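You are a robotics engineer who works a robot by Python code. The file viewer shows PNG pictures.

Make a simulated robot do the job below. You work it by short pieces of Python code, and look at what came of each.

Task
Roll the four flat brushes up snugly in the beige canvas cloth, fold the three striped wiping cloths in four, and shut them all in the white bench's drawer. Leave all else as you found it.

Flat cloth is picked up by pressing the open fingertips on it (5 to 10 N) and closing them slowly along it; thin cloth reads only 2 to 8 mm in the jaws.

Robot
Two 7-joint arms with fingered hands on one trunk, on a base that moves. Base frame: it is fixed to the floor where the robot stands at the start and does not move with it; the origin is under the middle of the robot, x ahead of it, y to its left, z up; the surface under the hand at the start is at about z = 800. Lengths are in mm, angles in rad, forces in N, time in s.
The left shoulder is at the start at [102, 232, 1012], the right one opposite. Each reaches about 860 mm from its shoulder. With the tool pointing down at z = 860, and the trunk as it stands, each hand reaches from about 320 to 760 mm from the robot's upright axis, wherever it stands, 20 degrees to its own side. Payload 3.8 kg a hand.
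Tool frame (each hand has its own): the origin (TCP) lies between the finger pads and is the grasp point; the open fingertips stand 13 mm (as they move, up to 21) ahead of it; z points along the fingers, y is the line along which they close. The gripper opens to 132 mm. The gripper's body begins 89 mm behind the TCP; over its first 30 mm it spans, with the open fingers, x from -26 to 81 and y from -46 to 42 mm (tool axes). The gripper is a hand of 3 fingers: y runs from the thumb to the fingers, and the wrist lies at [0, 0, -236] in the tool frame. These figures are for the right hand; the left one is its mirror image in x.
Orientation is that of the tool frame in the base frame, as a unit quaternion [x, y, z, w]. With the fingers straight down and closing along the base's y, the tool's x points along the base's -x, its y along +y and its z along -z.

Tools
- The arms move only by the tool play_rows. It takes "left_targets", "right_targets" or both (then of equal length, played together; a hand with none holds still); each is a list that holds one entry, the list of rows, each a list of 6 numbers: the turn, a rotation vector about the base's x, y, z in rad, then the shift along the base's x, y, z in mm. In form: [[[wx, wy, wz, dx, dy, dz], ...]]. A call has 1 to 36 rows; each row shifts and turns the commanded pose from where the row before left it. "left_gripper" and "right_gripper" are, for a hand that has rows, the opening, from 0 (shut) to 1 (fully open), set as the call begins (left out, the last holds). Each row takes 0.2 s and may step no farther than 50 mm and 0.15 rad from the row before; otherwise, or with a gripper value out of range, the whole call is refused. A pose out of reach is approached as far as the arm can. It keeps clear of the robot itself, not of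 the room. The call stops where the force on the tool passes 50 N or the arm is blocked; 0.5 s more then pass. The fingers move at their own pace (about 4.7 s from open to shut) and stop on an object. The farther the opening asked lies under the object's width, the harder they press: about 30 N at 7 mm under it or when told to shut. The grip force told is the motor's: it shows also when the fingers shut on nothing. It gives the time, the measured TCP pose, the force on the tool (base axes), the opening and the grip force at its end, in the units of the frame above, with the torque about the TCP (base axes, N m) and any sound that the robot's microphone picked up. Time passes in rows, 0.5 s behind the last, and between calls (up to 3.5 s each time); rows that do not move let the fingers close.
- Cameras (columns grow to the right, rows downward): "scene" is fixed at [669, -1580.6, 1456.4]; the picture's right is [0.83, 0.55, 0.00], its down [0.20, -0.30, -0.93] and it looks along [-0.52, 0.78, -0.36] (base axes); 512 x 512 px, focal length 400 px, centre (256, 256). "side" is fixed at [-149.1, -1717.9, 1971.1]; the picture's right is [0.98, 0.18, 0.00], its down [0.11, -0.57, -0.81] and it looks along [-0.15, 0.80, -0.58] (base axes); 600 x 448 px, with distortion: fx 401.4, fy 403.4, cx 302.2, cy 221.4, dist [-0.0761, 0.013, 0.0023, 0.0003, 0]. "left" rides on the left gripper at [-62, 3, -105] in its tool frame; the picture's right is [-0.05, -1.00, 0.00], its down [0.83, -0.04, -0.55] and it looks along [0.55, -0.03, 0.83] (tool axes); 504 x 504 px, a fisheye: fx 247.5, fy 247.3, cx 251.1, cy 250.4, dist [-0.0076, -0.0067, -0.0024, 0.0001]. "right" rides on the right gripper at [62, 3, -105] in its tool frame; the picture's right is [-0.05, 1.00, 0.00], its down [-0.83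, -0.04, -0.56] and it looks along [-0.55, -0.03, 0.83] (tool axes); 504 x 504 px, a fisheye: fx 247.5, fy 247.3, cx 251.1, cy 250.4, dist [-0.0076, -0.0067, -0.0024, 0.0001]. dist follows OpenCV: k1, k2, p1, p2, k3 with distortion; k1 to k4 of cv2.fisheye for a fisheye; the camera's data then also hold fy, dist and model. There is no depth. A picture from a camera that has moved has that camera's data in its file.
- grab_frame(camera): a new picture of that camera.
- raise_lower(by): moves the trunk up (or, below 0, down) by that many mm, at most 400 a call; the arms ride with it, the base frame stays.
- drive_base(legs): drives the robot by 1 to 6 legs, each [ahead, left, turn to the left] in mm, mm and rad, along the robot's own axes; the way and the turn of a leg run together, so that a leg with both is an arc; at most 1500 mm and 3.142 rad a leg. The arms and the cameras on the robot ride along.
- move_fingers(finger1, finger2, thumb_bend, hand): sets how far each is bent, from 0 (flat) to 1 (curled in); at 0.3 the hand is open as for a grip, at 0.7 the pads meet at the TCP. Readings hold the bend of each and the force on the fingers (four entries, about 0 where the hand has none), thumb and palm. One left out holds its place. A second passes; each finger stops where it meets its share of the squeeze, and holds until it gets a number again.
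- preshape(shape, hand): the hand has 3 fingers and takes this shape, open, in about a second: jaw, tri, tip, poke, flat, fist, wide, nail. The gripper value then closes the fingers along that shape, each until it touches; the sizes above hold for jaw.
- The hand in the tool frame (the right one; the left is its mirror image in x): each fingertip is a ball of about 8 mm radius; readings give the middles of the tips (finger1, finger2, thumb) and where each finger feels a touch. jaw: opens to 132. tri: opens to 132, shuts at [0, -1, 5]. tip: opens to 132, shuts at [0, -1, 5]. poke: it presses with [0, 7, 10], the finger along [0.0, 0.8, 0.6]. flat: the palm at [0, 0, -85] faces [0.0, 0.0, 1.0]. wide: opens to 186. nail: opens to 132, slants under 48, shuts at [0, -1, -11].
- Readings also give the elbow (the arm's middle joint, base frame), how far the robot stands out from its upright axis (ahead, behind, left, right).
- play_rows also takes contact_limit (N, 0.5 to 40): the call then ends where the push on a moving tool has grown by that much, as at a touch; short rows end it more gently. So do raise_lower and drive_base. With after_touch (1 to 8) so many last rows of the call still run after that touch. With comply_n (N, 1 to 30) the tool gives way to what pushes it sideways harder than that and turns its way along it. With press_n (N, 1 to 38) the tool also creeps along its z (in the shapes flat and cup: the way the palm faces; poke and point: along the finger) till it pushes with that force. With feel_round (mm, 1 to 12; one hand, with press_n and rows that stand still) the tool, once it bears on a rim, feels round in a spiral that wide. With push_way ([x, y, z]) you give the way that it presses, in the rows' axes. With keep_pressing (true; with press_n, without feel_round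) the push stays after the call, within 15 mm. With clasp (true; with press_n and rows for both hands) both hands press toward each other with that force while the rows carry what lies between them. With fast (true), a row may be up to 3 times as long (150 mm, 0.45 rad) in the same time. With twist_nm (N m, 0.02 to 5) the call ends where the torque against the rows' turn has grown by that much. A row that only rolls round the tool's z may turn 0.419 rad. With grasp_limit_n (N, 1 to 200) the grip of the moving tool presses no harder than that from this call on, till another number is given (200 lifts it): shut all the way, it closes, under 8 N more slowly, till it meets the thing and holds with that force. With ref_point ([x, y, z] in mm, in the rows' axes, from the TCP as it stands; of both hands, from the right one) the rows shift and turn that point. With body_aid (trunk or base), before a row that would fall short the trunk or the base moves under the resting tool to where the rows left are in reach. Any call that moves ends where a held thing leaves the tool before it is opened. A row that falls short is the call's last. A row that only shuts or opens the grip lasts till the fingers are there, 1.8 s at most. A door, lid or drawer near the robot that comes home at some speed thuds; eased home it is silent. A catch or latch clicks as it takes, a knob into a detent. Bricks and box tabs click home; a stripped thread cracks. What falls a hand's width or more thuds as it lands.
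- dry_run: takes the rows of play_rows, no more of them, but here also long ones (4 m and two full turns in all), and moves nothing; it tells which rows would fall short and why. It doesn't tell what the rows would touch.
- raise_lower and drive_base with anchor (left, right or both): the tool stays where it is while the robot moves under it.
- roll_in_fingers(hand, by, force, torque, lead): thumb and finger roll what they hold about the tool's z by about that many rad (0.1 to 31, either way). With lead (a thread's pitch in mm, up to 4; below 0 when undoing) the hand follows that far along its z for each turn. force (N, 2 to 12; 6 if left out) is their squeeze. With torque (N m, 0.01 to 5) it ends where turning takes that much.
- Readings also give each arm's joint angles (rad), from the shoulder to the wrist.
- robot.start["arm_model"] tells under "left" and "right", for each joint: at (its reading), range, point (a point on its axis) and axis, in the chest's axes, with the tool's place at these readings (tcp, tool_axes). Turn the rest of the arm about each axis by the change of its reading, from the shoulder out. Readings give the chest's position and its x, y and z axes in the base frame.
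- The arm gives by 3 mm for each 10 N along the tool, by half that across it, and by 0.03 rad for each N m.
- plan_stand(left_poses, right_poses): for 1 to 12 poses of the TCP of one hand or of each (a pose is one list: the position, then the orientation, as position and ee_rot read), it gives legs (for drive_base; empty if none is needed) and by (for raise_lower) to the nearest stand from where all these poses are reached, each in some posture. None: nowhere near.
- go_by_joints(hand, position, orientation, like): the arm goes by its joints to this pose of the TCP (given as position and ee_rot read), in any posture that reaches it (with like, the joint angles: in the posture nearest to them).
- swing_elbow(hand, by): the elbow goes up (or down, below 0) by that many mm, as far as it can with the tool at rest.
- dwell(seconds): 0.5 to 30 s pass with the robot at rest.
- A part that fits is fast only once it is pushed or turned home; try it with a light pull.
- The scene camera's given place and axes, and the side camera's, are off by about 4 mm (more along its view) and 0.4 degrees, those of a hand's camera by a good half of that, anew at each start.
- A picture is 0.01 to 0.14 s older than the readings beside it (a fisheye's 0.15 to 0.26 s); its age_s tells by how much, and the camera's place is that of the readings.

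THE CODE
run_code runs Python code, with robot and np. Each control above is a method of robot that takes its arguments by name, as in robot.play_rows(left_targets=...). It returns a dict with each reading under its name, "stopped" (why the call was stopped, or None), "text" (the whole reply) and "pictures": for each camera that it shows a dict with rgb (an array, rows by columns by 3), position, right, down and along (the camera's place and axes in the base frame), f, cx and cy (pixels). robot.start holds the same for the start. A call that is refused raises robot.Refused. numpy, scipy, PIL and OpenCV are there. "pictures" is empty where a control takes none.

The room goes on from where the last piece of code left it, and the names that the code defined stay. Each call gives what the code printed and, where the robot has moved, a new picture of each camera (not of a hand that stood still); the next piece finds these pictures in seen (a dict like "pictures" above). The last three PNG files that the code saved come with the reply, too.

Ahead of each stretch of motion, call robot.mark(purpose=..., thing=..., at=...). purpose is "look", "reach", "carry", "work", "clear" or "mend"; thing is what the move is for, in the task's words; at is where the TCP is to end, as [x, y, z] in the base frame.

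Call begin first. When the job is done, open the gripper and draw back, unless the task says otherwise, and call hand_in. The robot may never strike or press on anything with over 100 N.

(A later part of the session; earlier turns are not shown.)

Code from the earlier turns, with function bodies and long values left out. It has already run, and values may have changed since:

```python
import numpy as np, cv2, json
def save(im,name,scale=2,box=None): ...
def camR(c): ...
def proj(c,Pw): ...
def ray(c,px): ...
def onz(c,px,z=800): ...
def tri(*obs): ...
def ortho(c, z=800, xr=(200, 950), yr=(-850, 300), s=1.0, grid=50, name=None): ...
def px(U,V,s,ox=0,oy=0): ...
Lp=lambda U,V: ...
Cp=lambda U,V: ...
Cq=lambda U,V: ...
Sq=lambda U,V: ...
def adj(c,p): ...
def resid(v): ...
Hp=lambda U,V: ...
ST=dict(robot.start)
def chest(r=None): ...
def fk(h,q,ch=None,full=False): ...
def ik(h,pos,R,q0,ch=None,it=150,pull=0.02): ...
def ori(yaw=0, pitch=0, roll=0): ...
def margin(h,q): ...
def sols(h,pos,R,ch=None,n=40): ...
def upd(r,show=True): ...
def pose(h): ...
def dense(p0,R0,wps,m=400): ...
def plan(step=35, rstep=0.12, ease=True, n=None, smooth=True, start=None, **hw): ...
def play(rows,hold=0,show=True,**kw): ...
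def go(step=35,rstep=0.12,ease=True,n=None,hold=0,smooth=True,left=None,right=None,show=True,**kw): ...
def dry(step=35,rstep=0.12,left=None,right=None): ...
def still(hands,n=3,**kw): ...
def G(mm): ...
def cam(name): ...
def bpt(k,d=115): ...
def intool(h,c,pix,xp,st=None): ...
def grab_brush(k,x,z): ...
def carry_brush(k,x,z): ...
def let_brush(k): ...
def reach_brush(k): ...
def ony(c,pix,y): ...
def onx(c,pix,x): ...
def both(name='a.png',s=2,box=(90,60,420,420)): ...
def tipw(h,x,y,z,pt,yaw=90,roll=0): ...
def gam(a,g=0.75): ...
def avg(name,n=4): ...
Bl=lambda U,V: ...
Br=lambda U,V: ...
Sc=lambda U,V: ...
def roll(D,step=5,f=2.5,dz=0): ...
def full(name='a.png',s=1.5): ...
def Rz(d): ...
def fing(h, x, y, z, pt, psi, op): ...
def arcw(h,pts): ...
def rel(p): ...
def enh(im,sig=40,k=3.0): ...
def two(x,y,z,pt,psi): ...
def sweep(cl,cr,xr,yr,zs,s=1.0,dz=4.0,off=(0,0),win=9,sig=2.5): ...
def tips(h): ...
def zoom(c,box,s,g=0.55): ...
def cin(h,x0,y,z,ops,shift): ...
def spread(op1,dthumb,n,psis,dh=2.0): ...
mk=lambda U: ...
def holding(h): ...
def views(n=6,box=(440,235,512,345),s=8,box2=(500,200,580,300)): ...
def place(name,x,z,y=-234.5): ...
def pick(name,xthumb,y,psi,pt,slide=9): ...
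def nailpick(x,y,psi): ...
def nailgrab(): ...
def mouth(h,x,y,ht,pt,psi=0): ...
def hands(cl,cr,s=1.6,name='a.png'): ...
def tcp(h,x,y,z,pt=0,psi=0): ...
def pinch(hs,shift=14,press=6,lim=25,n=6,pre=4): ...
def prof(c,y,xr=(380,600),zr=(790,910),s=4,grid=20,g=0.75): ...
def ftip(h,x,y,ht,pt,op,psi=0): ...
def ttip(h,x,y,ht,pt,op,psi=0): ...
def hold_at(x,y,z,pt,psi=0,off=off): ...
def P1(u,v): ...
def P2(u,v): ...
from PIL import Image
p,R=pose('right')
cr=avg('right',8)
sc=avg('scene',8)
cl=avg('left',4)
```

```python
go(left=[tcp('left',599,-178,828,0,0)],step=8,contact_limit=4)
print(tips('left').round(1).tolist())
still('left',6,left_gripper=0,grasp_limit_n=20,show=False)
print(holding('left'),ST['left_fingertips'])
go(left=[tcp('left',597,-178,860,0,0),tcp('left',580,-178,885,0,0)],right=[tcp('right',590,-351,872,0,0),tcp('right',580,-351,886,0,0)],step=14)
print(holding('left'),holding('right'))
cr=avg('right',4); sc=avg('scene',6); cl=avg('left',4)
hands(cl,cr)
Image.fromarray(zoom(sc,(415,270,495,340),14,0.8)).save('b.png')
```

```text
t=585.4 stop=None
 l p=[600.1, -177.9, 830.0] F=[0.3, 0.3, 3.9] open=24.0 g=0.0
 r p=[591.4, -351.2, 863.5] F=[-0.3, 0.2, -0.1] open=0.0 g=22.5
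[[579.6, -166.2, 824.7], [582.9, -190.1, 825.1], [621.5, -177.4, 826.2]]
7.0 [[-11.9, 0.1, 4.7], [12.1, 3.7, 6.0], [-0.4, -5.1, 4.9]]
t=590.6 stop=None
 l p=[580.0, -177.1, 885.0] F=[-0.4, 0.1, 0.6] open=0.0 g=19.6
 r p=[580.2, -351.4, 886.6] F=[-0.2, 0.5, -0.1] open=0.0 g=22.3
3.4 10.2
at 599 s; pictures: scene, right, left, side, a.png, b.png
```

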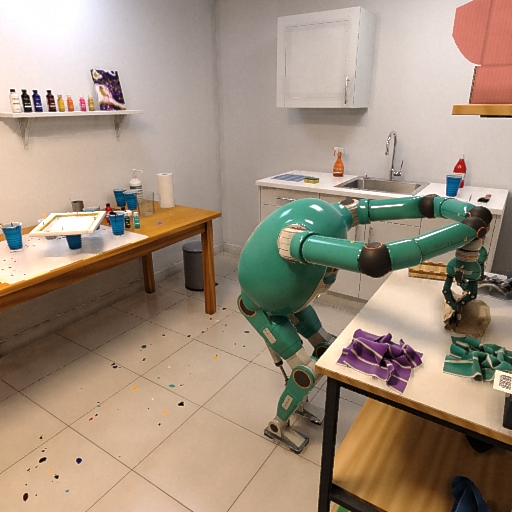

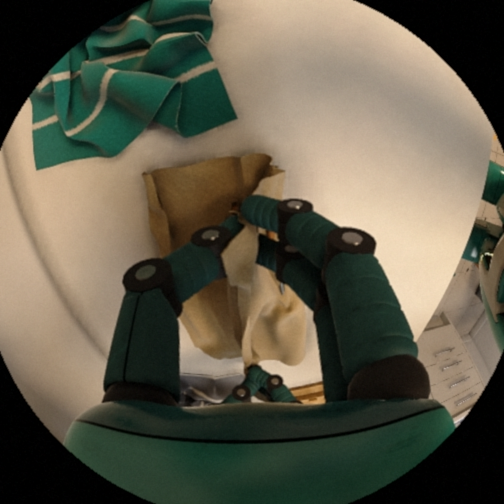

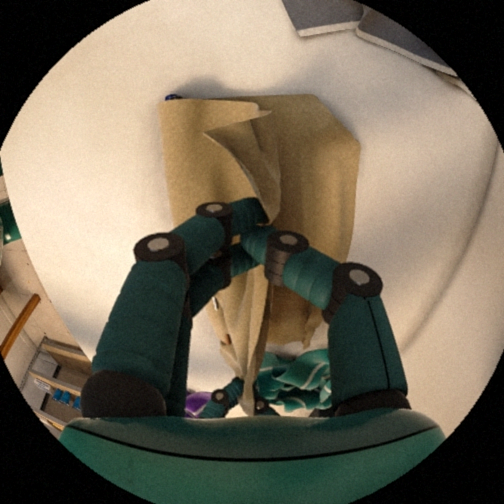

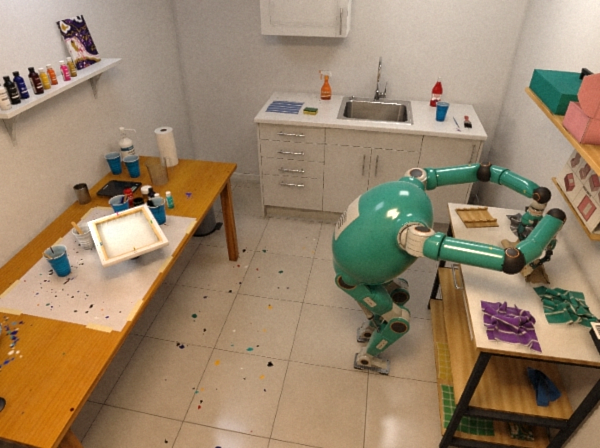

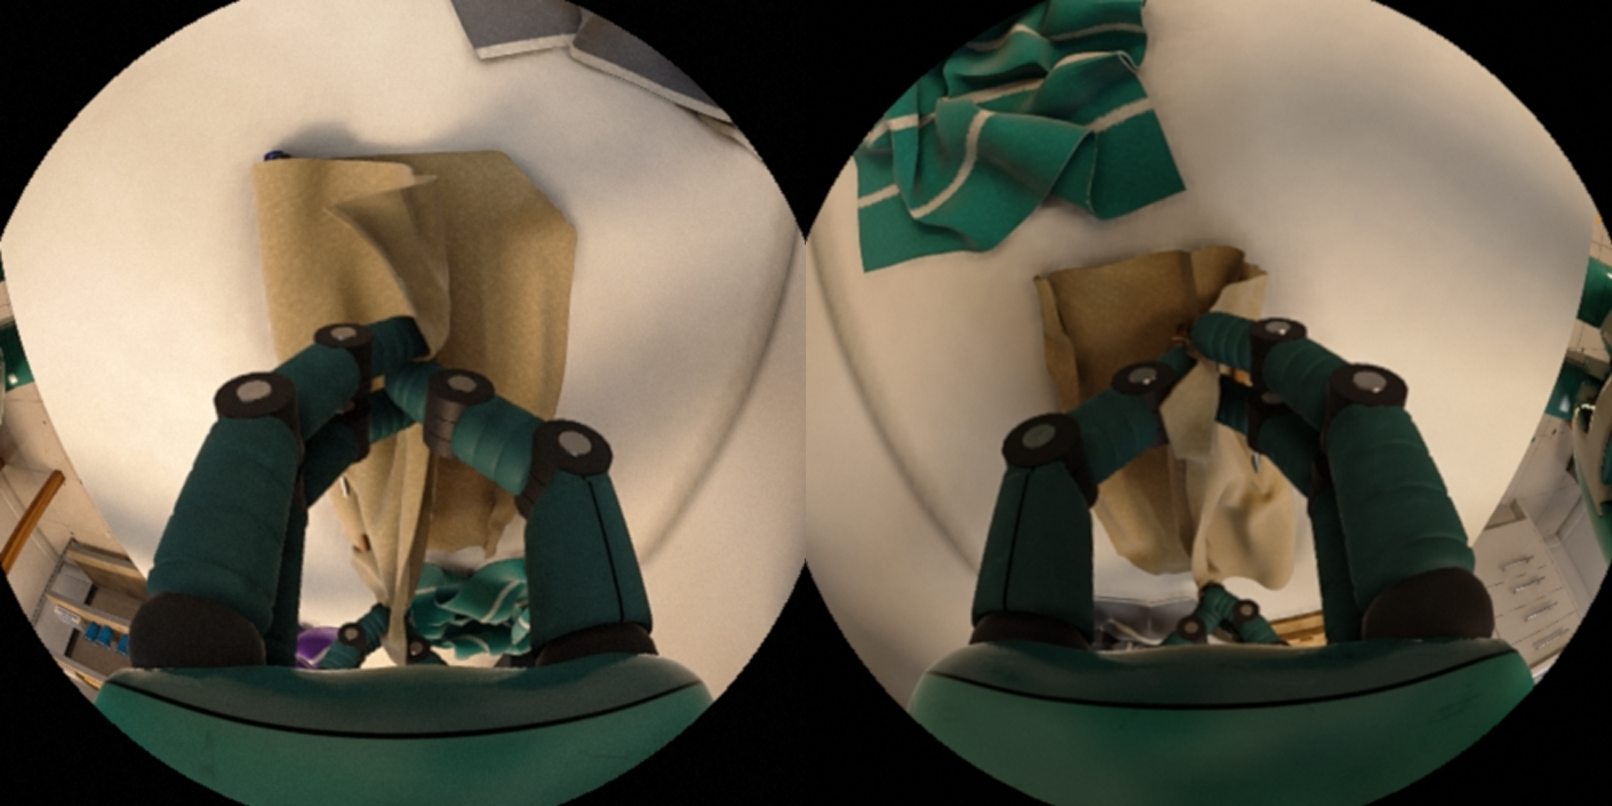

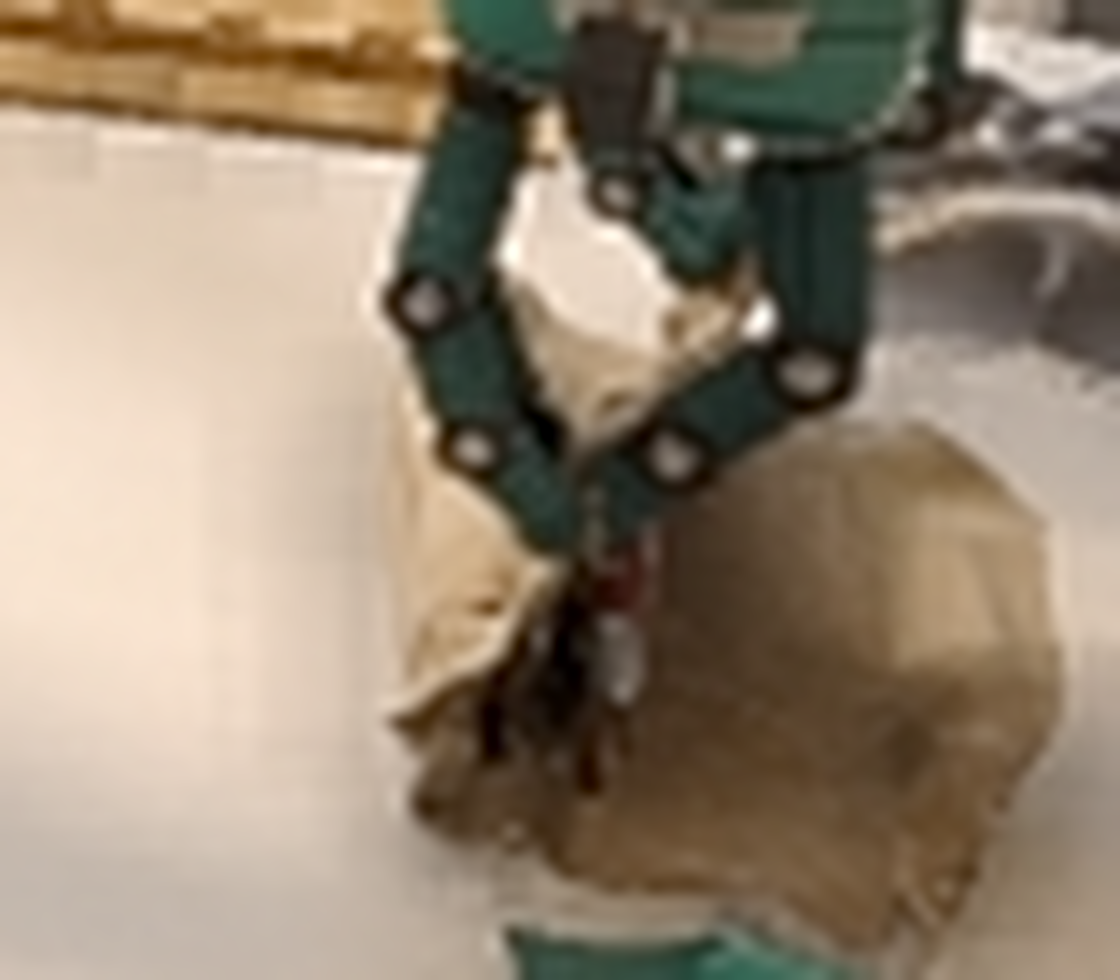

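```python
robot.mark(purpose='mend',thing='beige canvas cloth',at=[480,-265,875])
go(left=[tcp('left',550,-178,903,0,0),tcp('left',510,-178,905,3,0),tcp('left',478,-178,885,8,0)],right=[tcp('right',555,-351,897,0,0),tcp('right',520,-351,897,3,0),tcp('right',490,-351,878,8,0)],step=14)
print(holding('left'),holding('right'))
cr=avg('right',2); sc=avg('scene',3); cl=avg('left',2)
hands(cl,cr)
Image.fromarray(zoom(sc,(405,270,485,340),14,0.8)).save('b.png')
```

```text
t=602.8 stop=None
 l p=[477.9, -178.0, 885.0] F=[0.0, -0.1, 0.8] open=0.0 g=20.2
 r p=[490.1, -350.6, 878.1] F=[-0.1, 0.3, -0.4] open=0.0 g=22.0
3.2 10.2
at 607 s; pictures: scene, right, left, side, a.png, b.png
```

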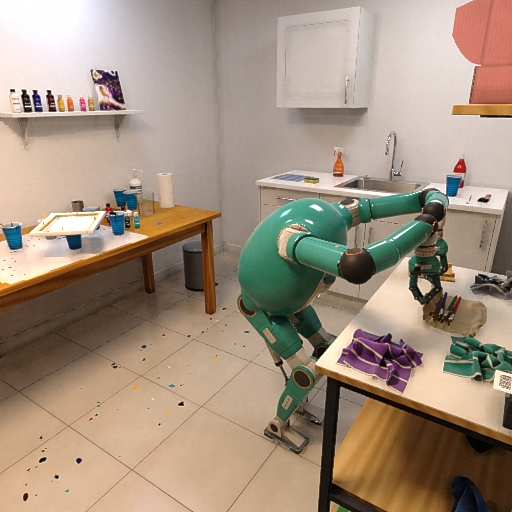

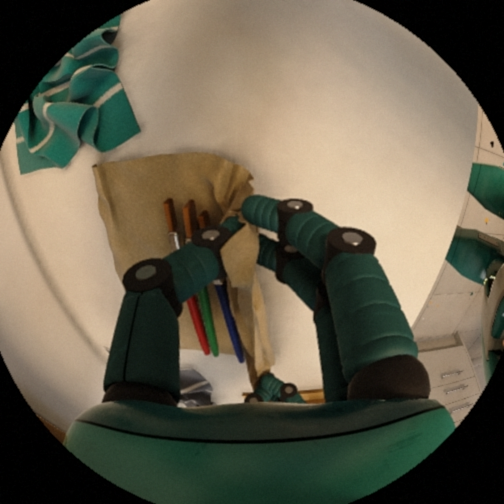

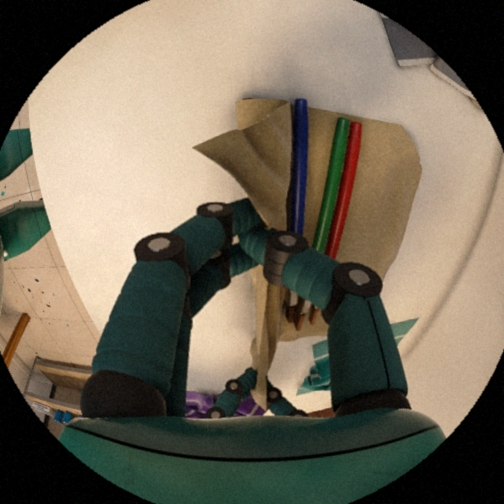

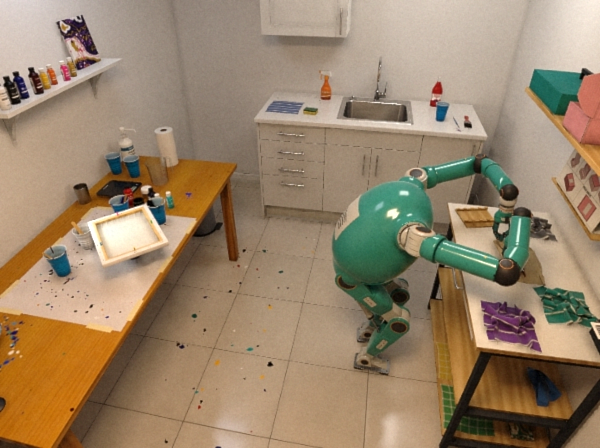

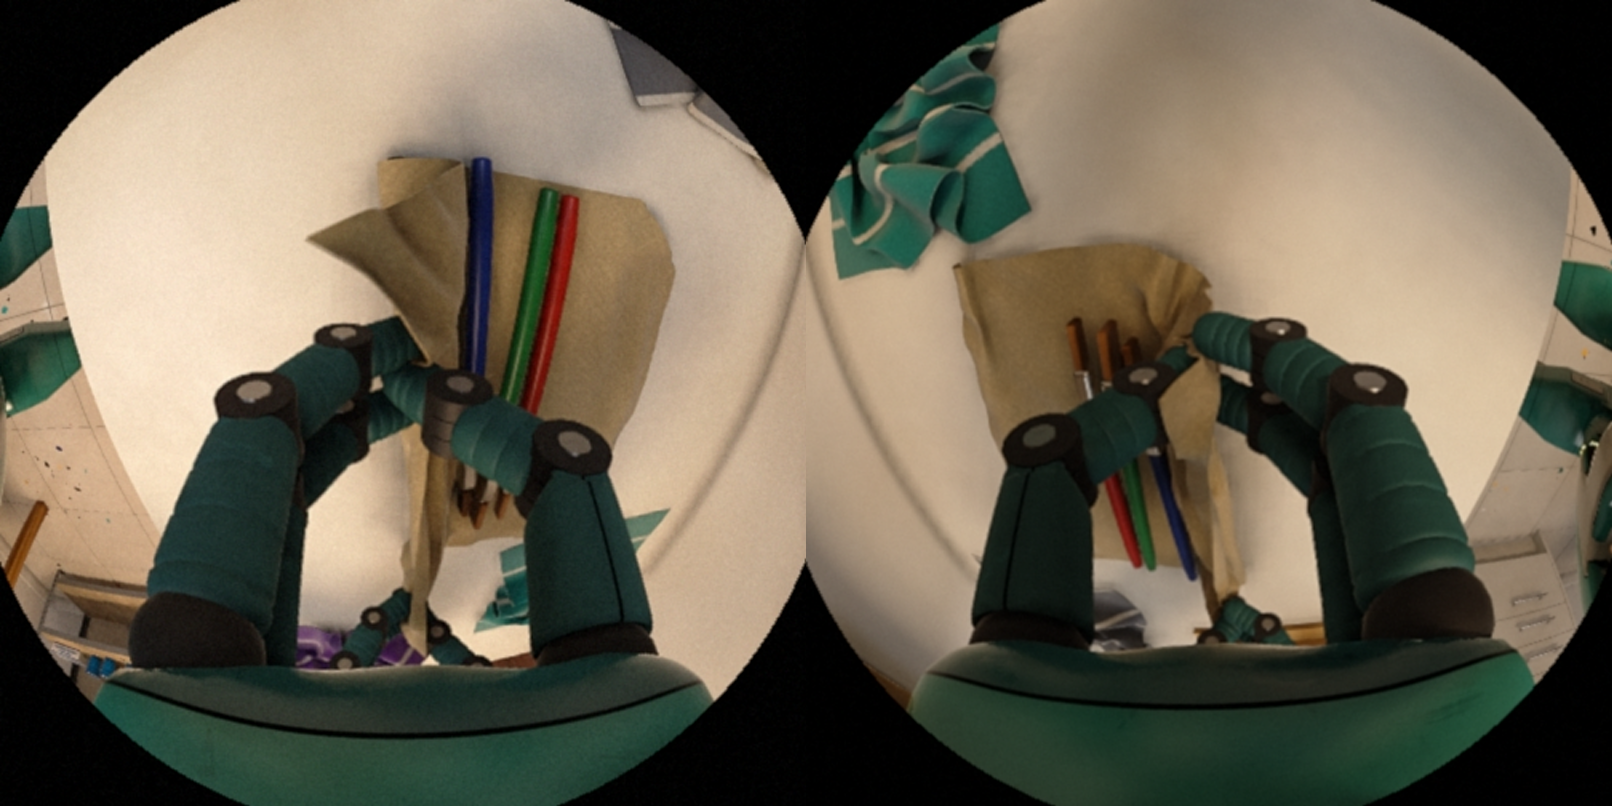

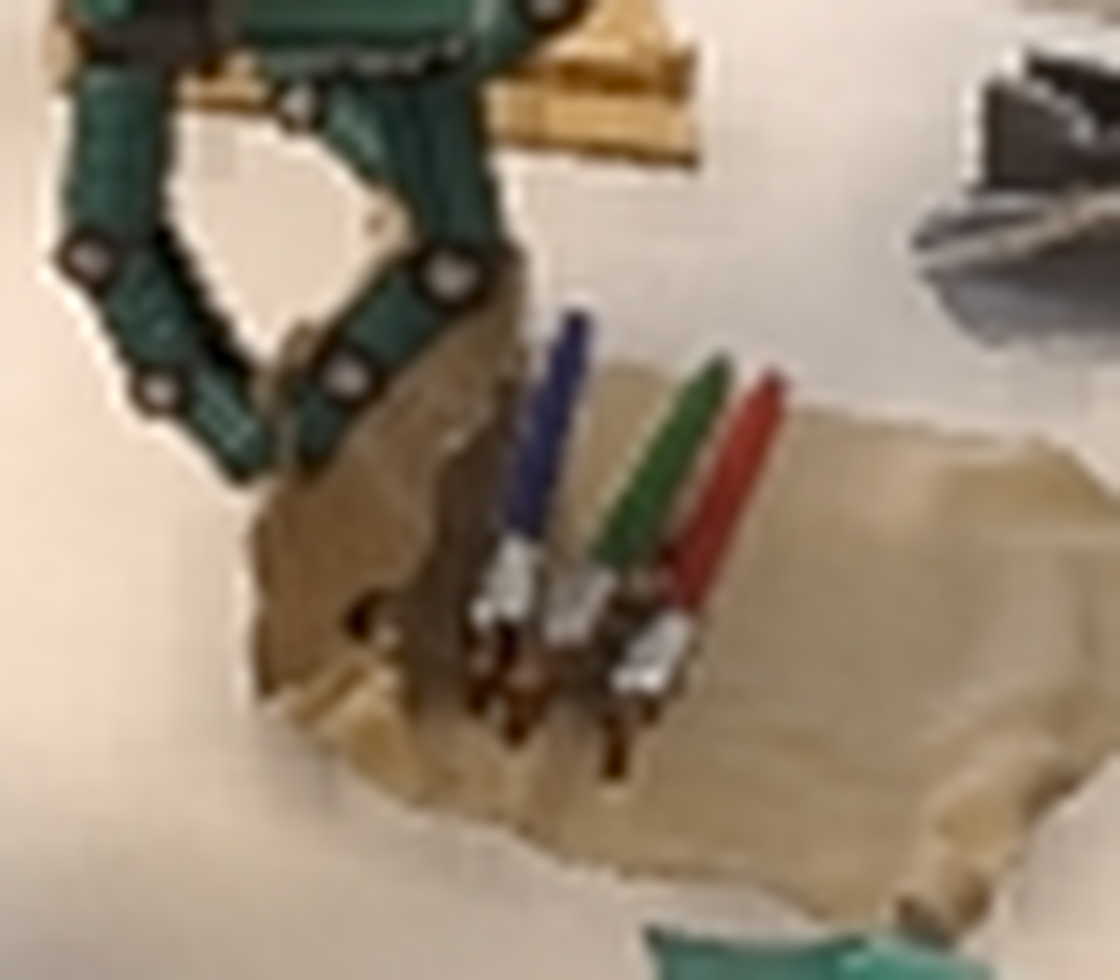

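```python
go(left=[tcp('left',445,-178,862,12,0),tcp('left',418,-178,835,15,0)],right=[tcp('right',460,-351,857,12,0),tcp('right',432,-351,832,15,0)],step=14)
print(holding('left'),holding('right'))
cr=avg('right',2); sc=avg('scene',3); cl=avg('left',2)
hands(cl,cr)
Image.fromarray(zoom(sc,(395,270,480,340),13,0.8)).save('b.png')
```

```text
t=613.9 stop=None
 l p=[417.5, -178.6, 834.9] F=[-0.5, 0.2, 0.9] open=0.0 g=20.2
 r p=[432.1, -351.2, 832.1] F=[0.1, 0.0, -0.1] open=0.0 g=22.1
3.6 10.2
at 618 s; pictures: scene, right, left, side, a.png, b.png
```

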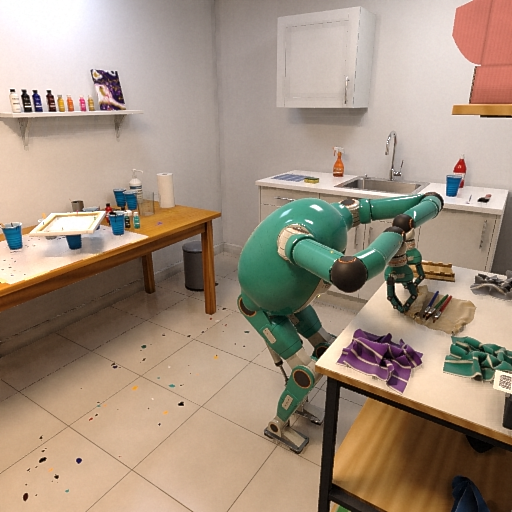

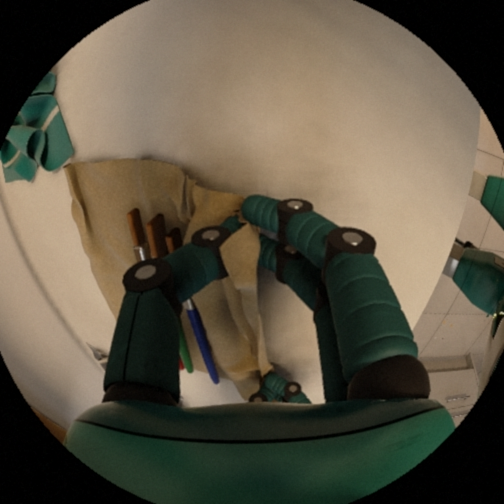

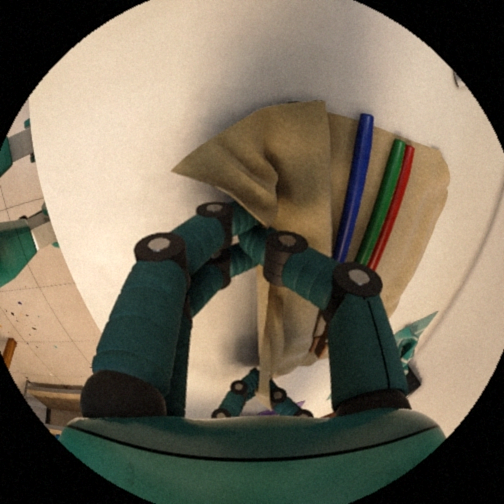

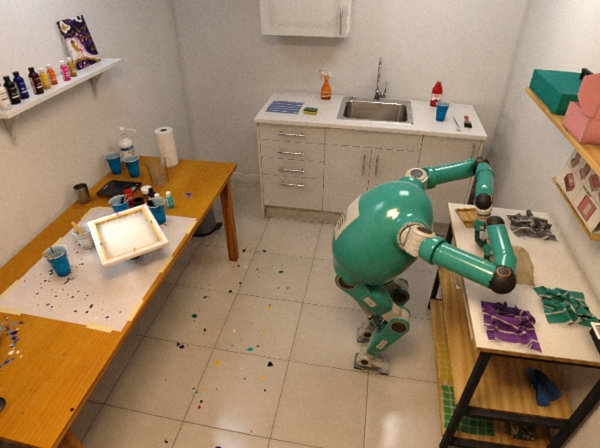

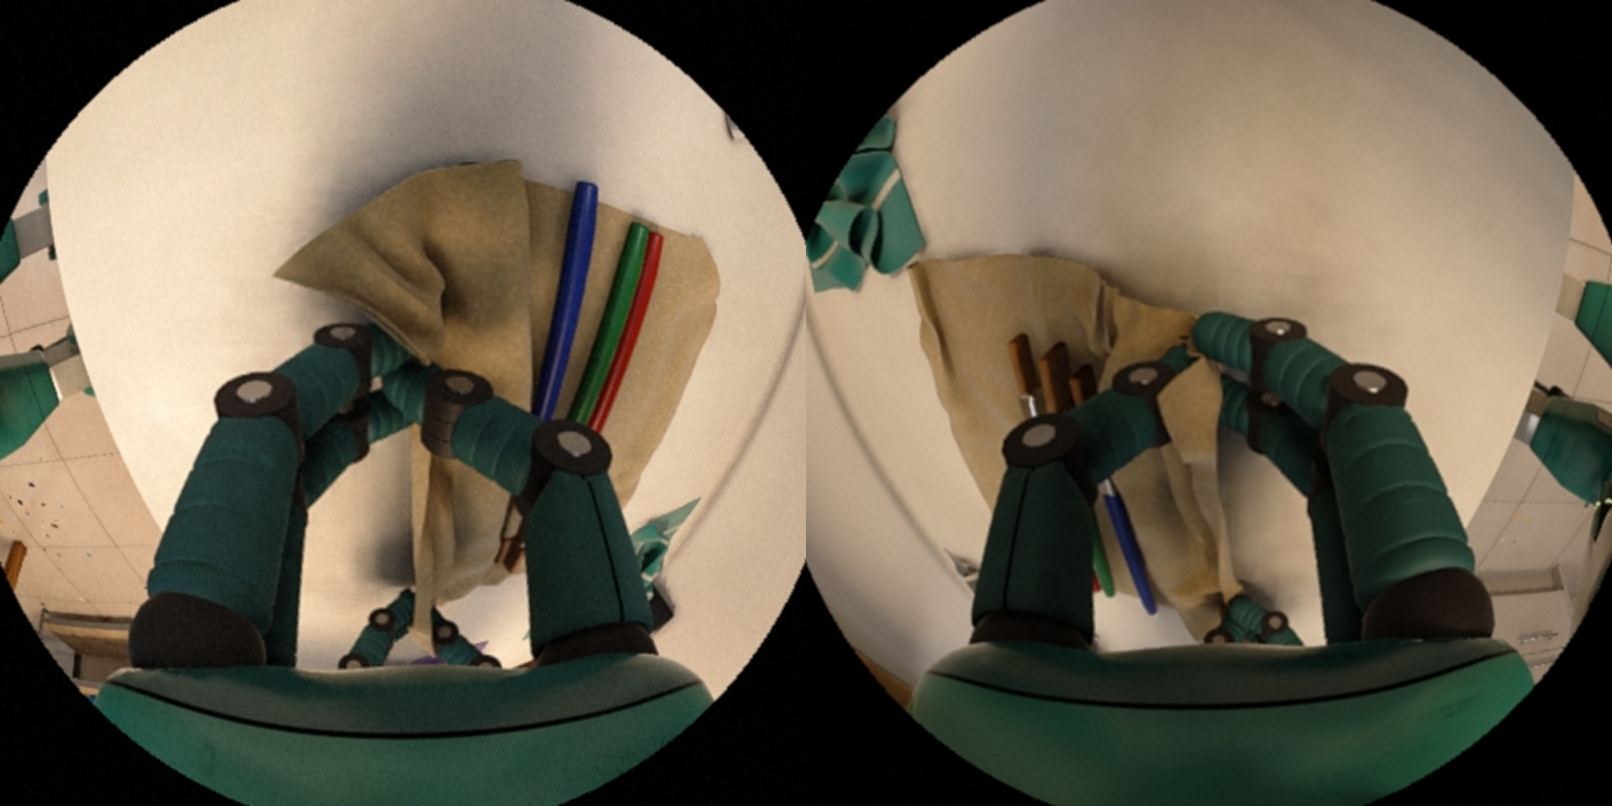

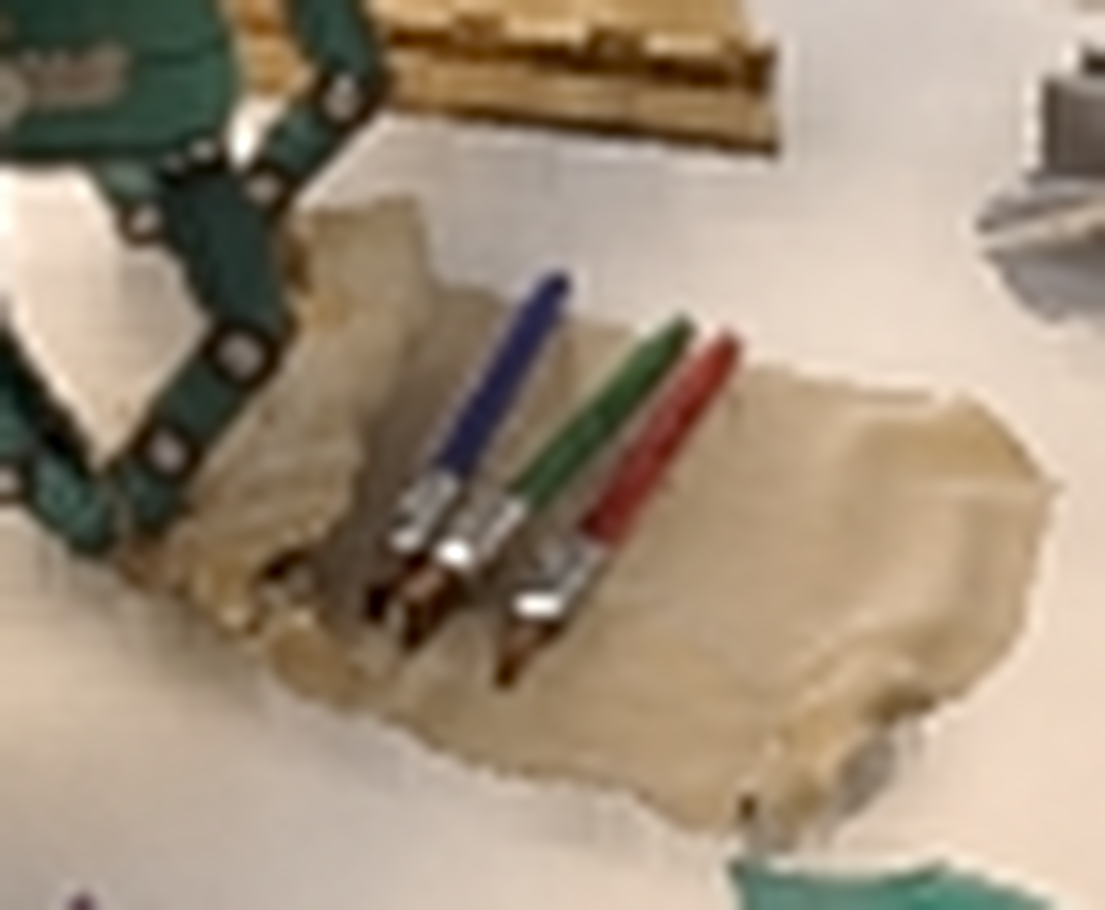

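```python
cl=avg('left',3); cr=avg('right',3); sc=avg('scene',4); sd=avg('side',3)
print(cl['position'],cr['position'],holding('left'),holding('right'))
o2=ortho(cl,z=816,xr=(380,680),yr=(-400,-60),s=3.5,grid=20,name='a.png')
o1=ortho(cr,z=812,xr=(380,680),yr=(-400,-60),s=3.5,grid=20,name='b.png')
Image.fromarray(np.hstack([zoom(cr,(120,150,280,330),5,0.7),zoom(sc,(400,280,460,335),16.37,0.8)[:900]])).save('c.png')
```

```text
[ 386.4 -116.4  935.8] [ 402.1 -412.8  931.1] 3.6 10.2
at 630 s; pictures: a.png, b.png, c.png
```

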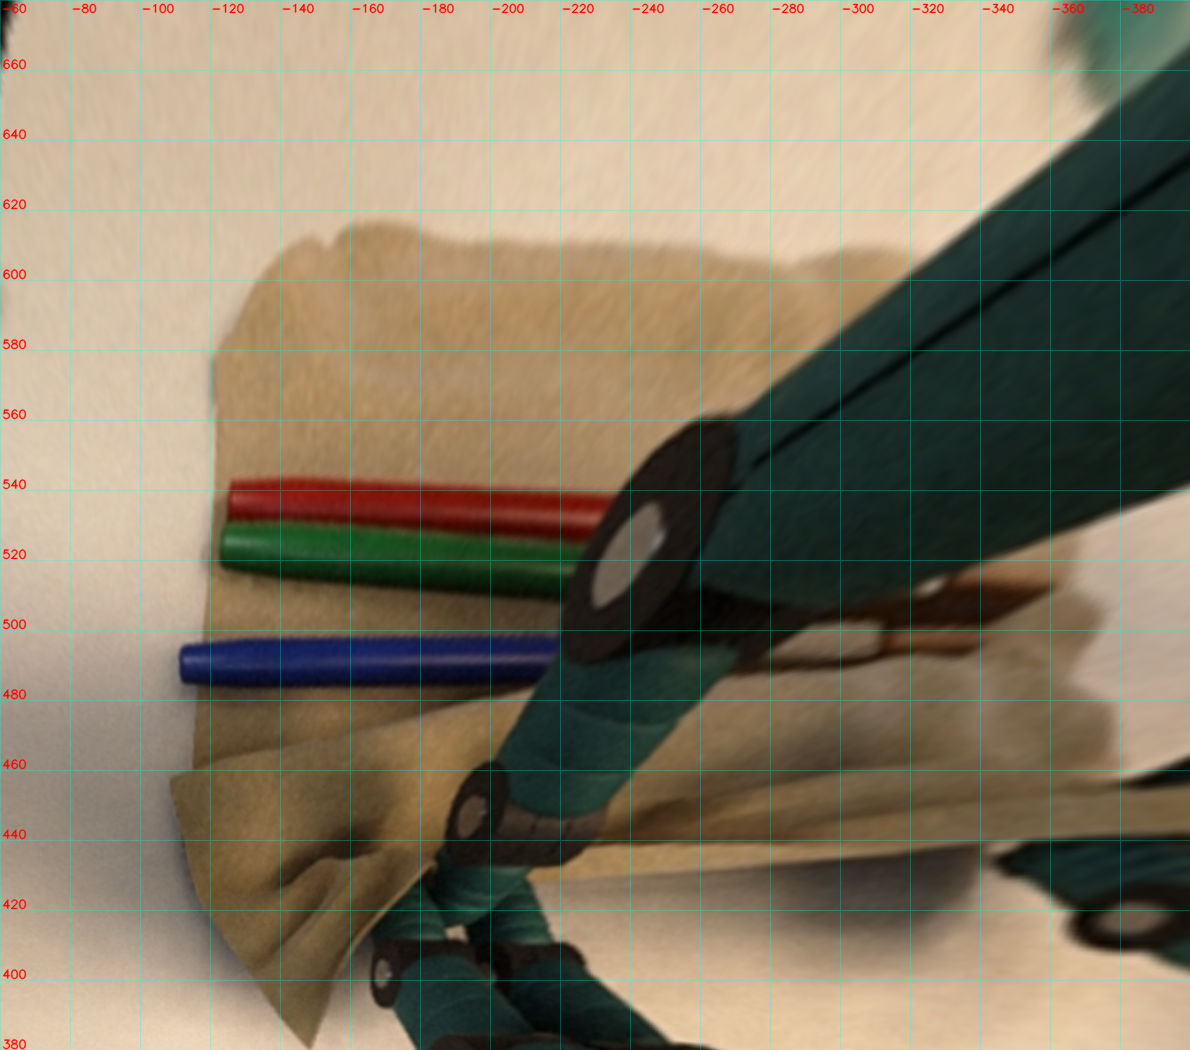

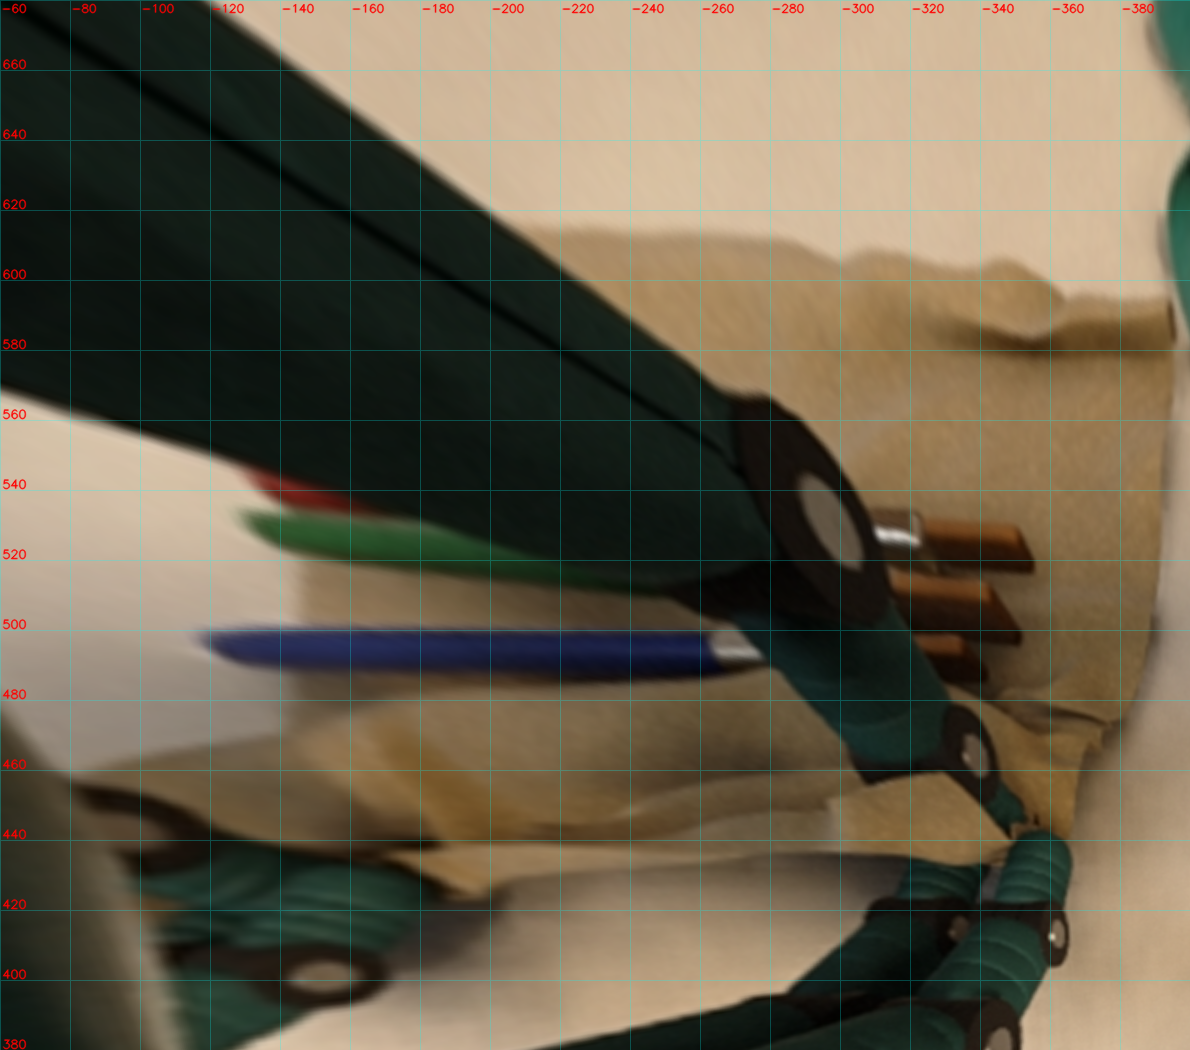

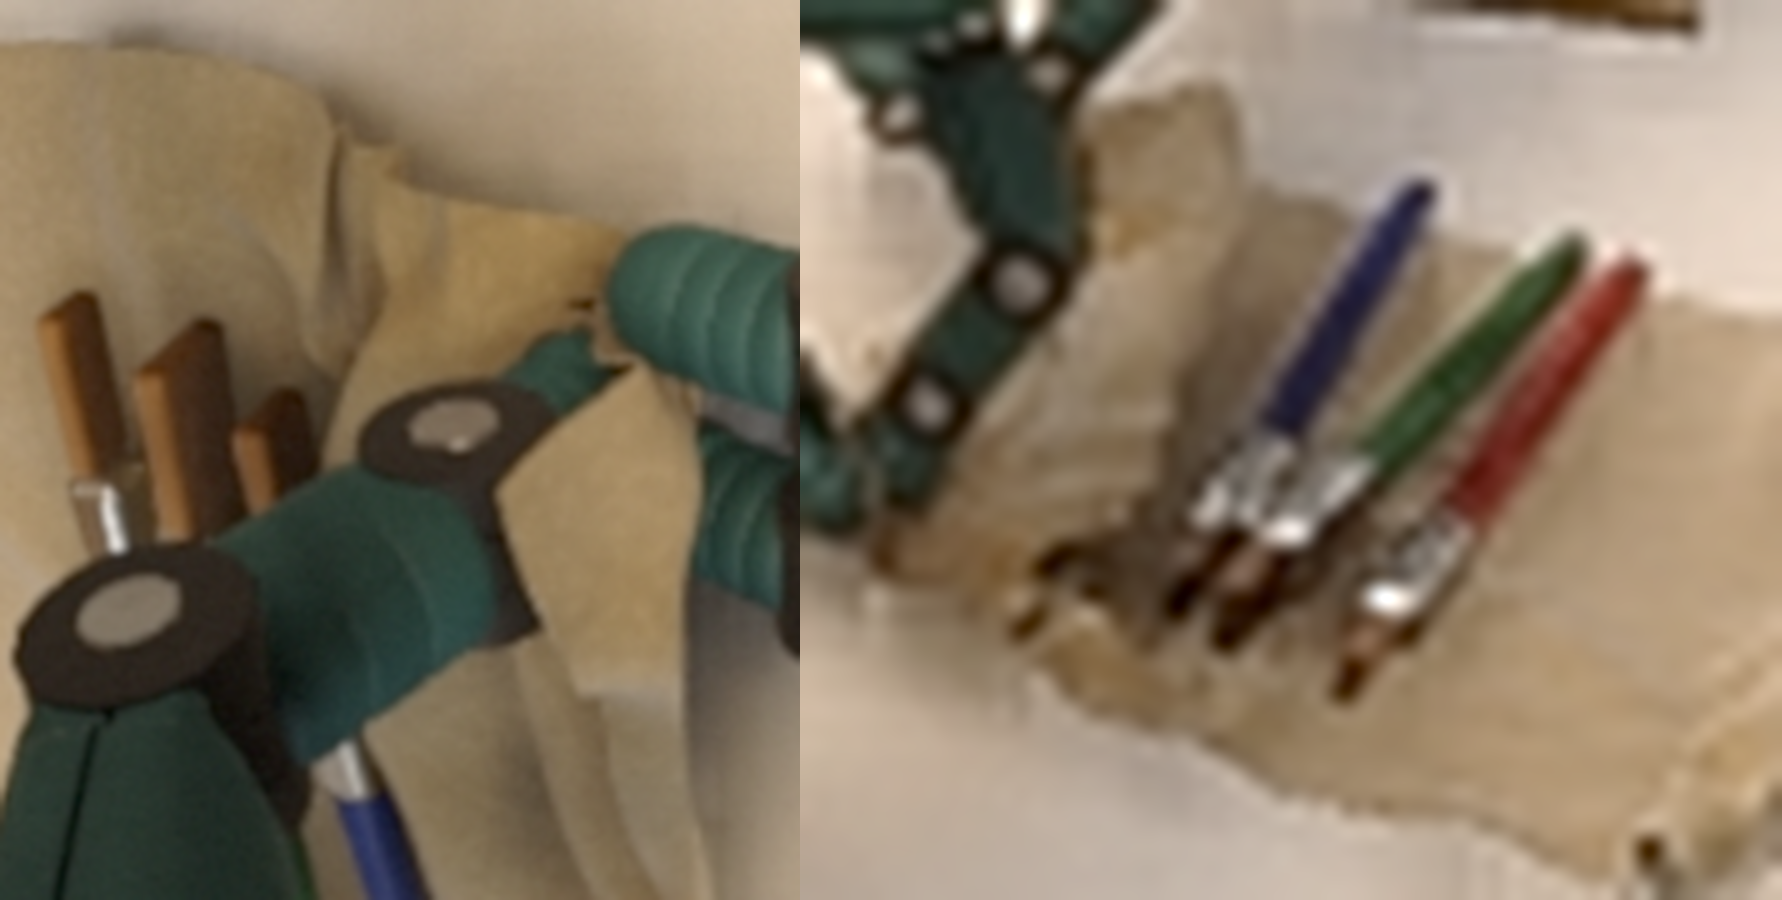

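```python
robot.mark(purpose='mend',thing='beige canvas cloth',at=[490,-200,900])
still('left',4,left_gripper=G(28),show=False)
go(left=[tcp('left',420,-175,872,12,0),tcp('left',500,-190,905,0,0)],step=22,left_gripper=G(40))
cl=avg('left',3)
o2=ortho(cl,z=820,xr=(380,640),yr=(-400,-60),s=4,grid=20,name='a.png')
Image.fromarray(zoom(cl,(120,110,380,420),3.2,0.9)).save('b.png')
print(cl['position'],holding('right'))
```

```text
t=635.0 stop=None
 l p=[500.6, -189.5, 904.9] F=[-0.7, -0.2, 0.8] open=40.6 g=0.0
 r p=[432.6, -350.9, 831.4] F=[-0.2, 0.1, -0.1] open=0.0 g=21.7
[ 496.7 -126.2 1009.9] 10.2
at 637 s; pictures: scene, left, side, a.png, b.png
```

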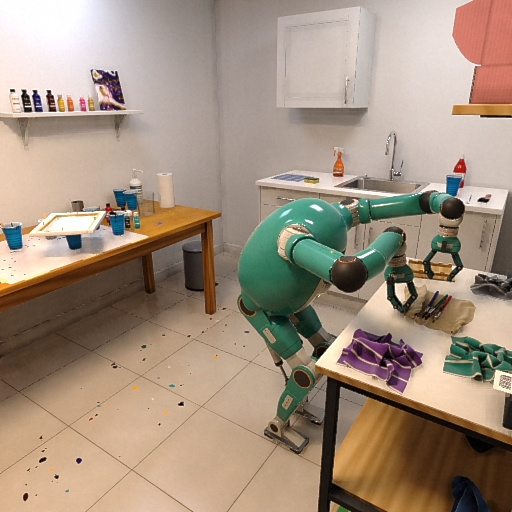

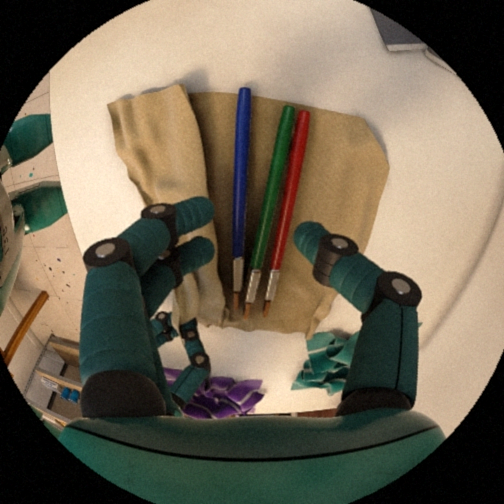

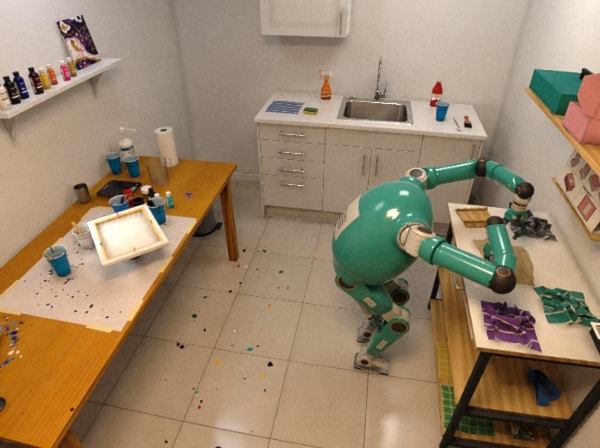

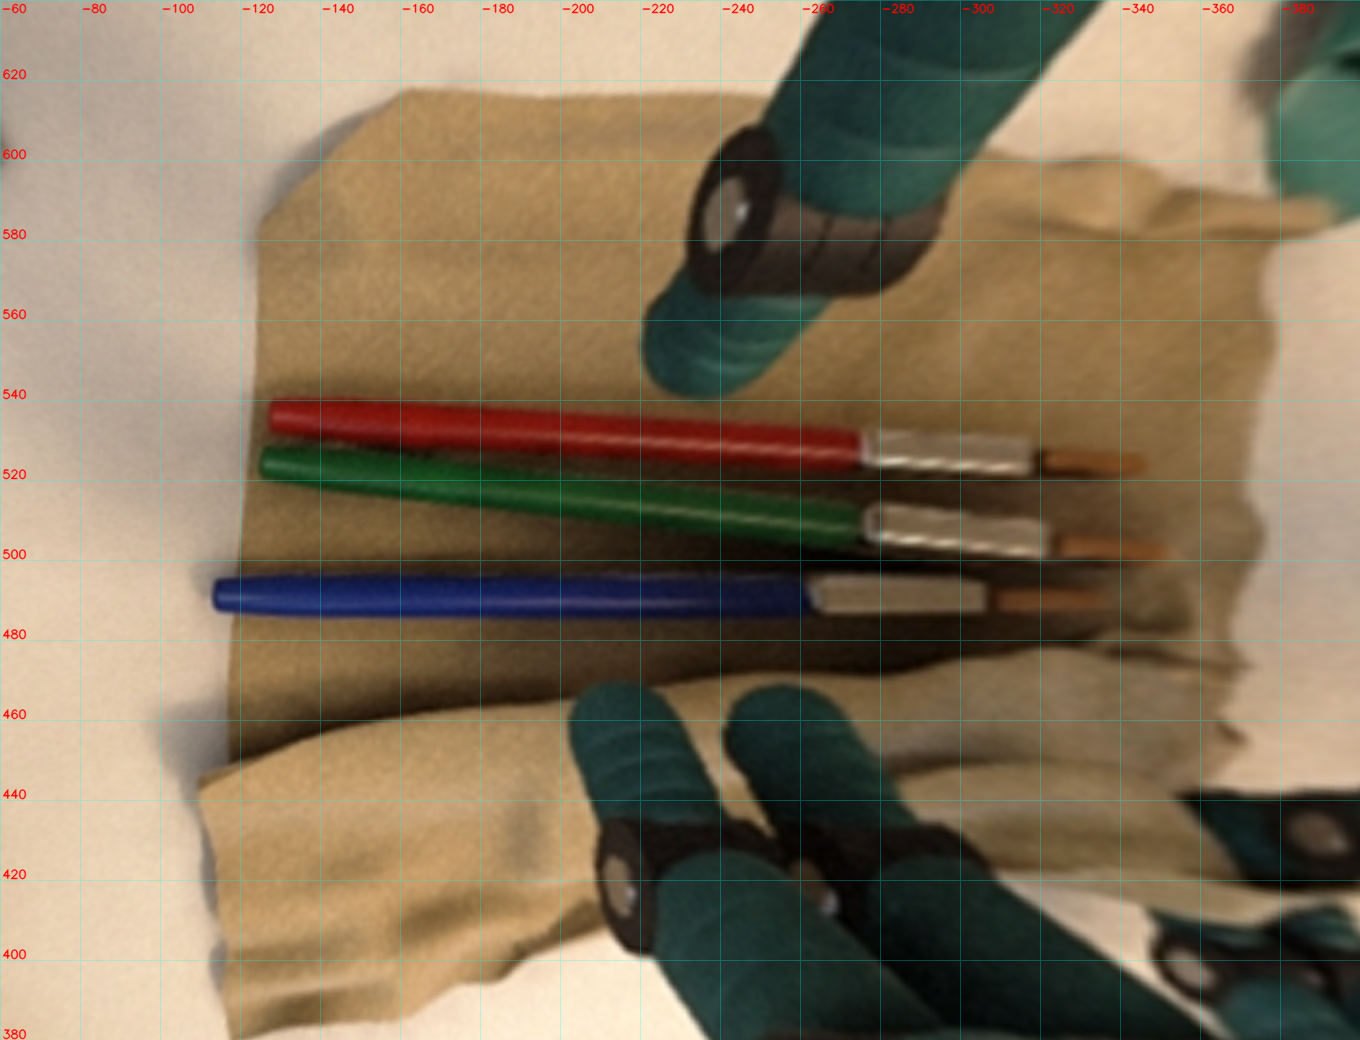

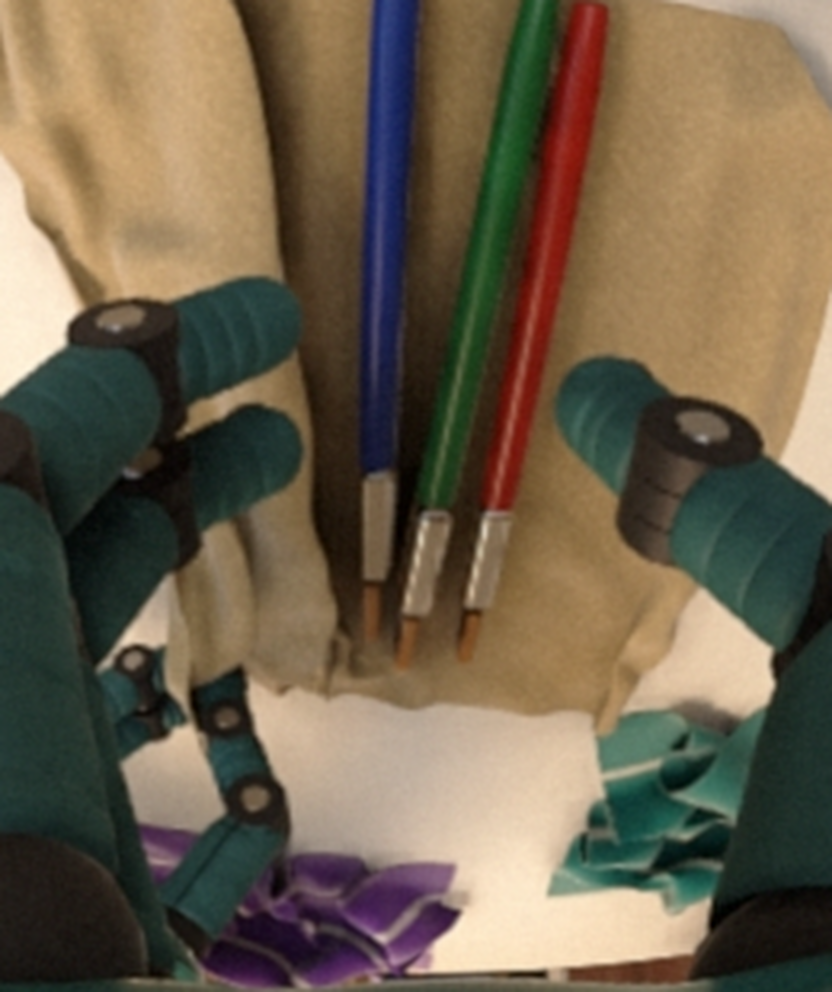

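```python
robot.mark(purpose='mend',thing='beige canvas cloth',at=[574,-295,821])
W=[tcp('left',550,-260,885,-2,0),tcp('left',574,-295,850,-3,0),tcp('left',574,-295,826,-3,0)]
print(dry(left=W))
go(left=W,step=25,left_gripper=G(6),show=False)
still('left',4,press_n=8,keep_pressing=True)
print(tips('left').round(1).tolist())
robot.mark(purpose='mend',thing='beige canvas cloth',at=[375,-351,832])
go(right=[tcp('right',378,-351,834,15,0)],step=6,ease=False,contact_limit=5)
print(holding('right'))
cr=avg('right',2); sc=avg('scene',3); cl=avg('left',2)
hands(cl,cr)
Image.fromarray(zoom(sc,(385,270,470,340),13,0.8)).save('b.png')
```

```text
7 rows: every row is in reach
left fingertips at the last pose, as now bent (base frame): [[545.0, -283.0, 822.0], [545.0, -307.0, 822.0], [602.0, -295.0, 821.0]]
None
t=642.1 stop=None
 l p=[574.3, -295.4, 820.9] F=[0.6, 0.2, 6.5] open=6.1 g=0.0
 r p=[432.4, -350.9, 831.6] F=[-0.1, 0.0, -0.1] open=0.0 g=21.8
[[564.3, -283.3, 816.5], [563.0, -307.7, 816.7], [585.8, -294.4, 816.2]]
t=645.2 stop=None
 l p=[572.7, -295.8, 820.5] F=[-2.1, 0.5, 9.9] open=5.8 g=0.0
 r p=[378.1, -350.6, 833.6] F=[1.4, 0.2, 0.5] open=0.0 g=22.4
10.2
at 650 s; pictures: scene, right, left, side, a.png, b.png
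```

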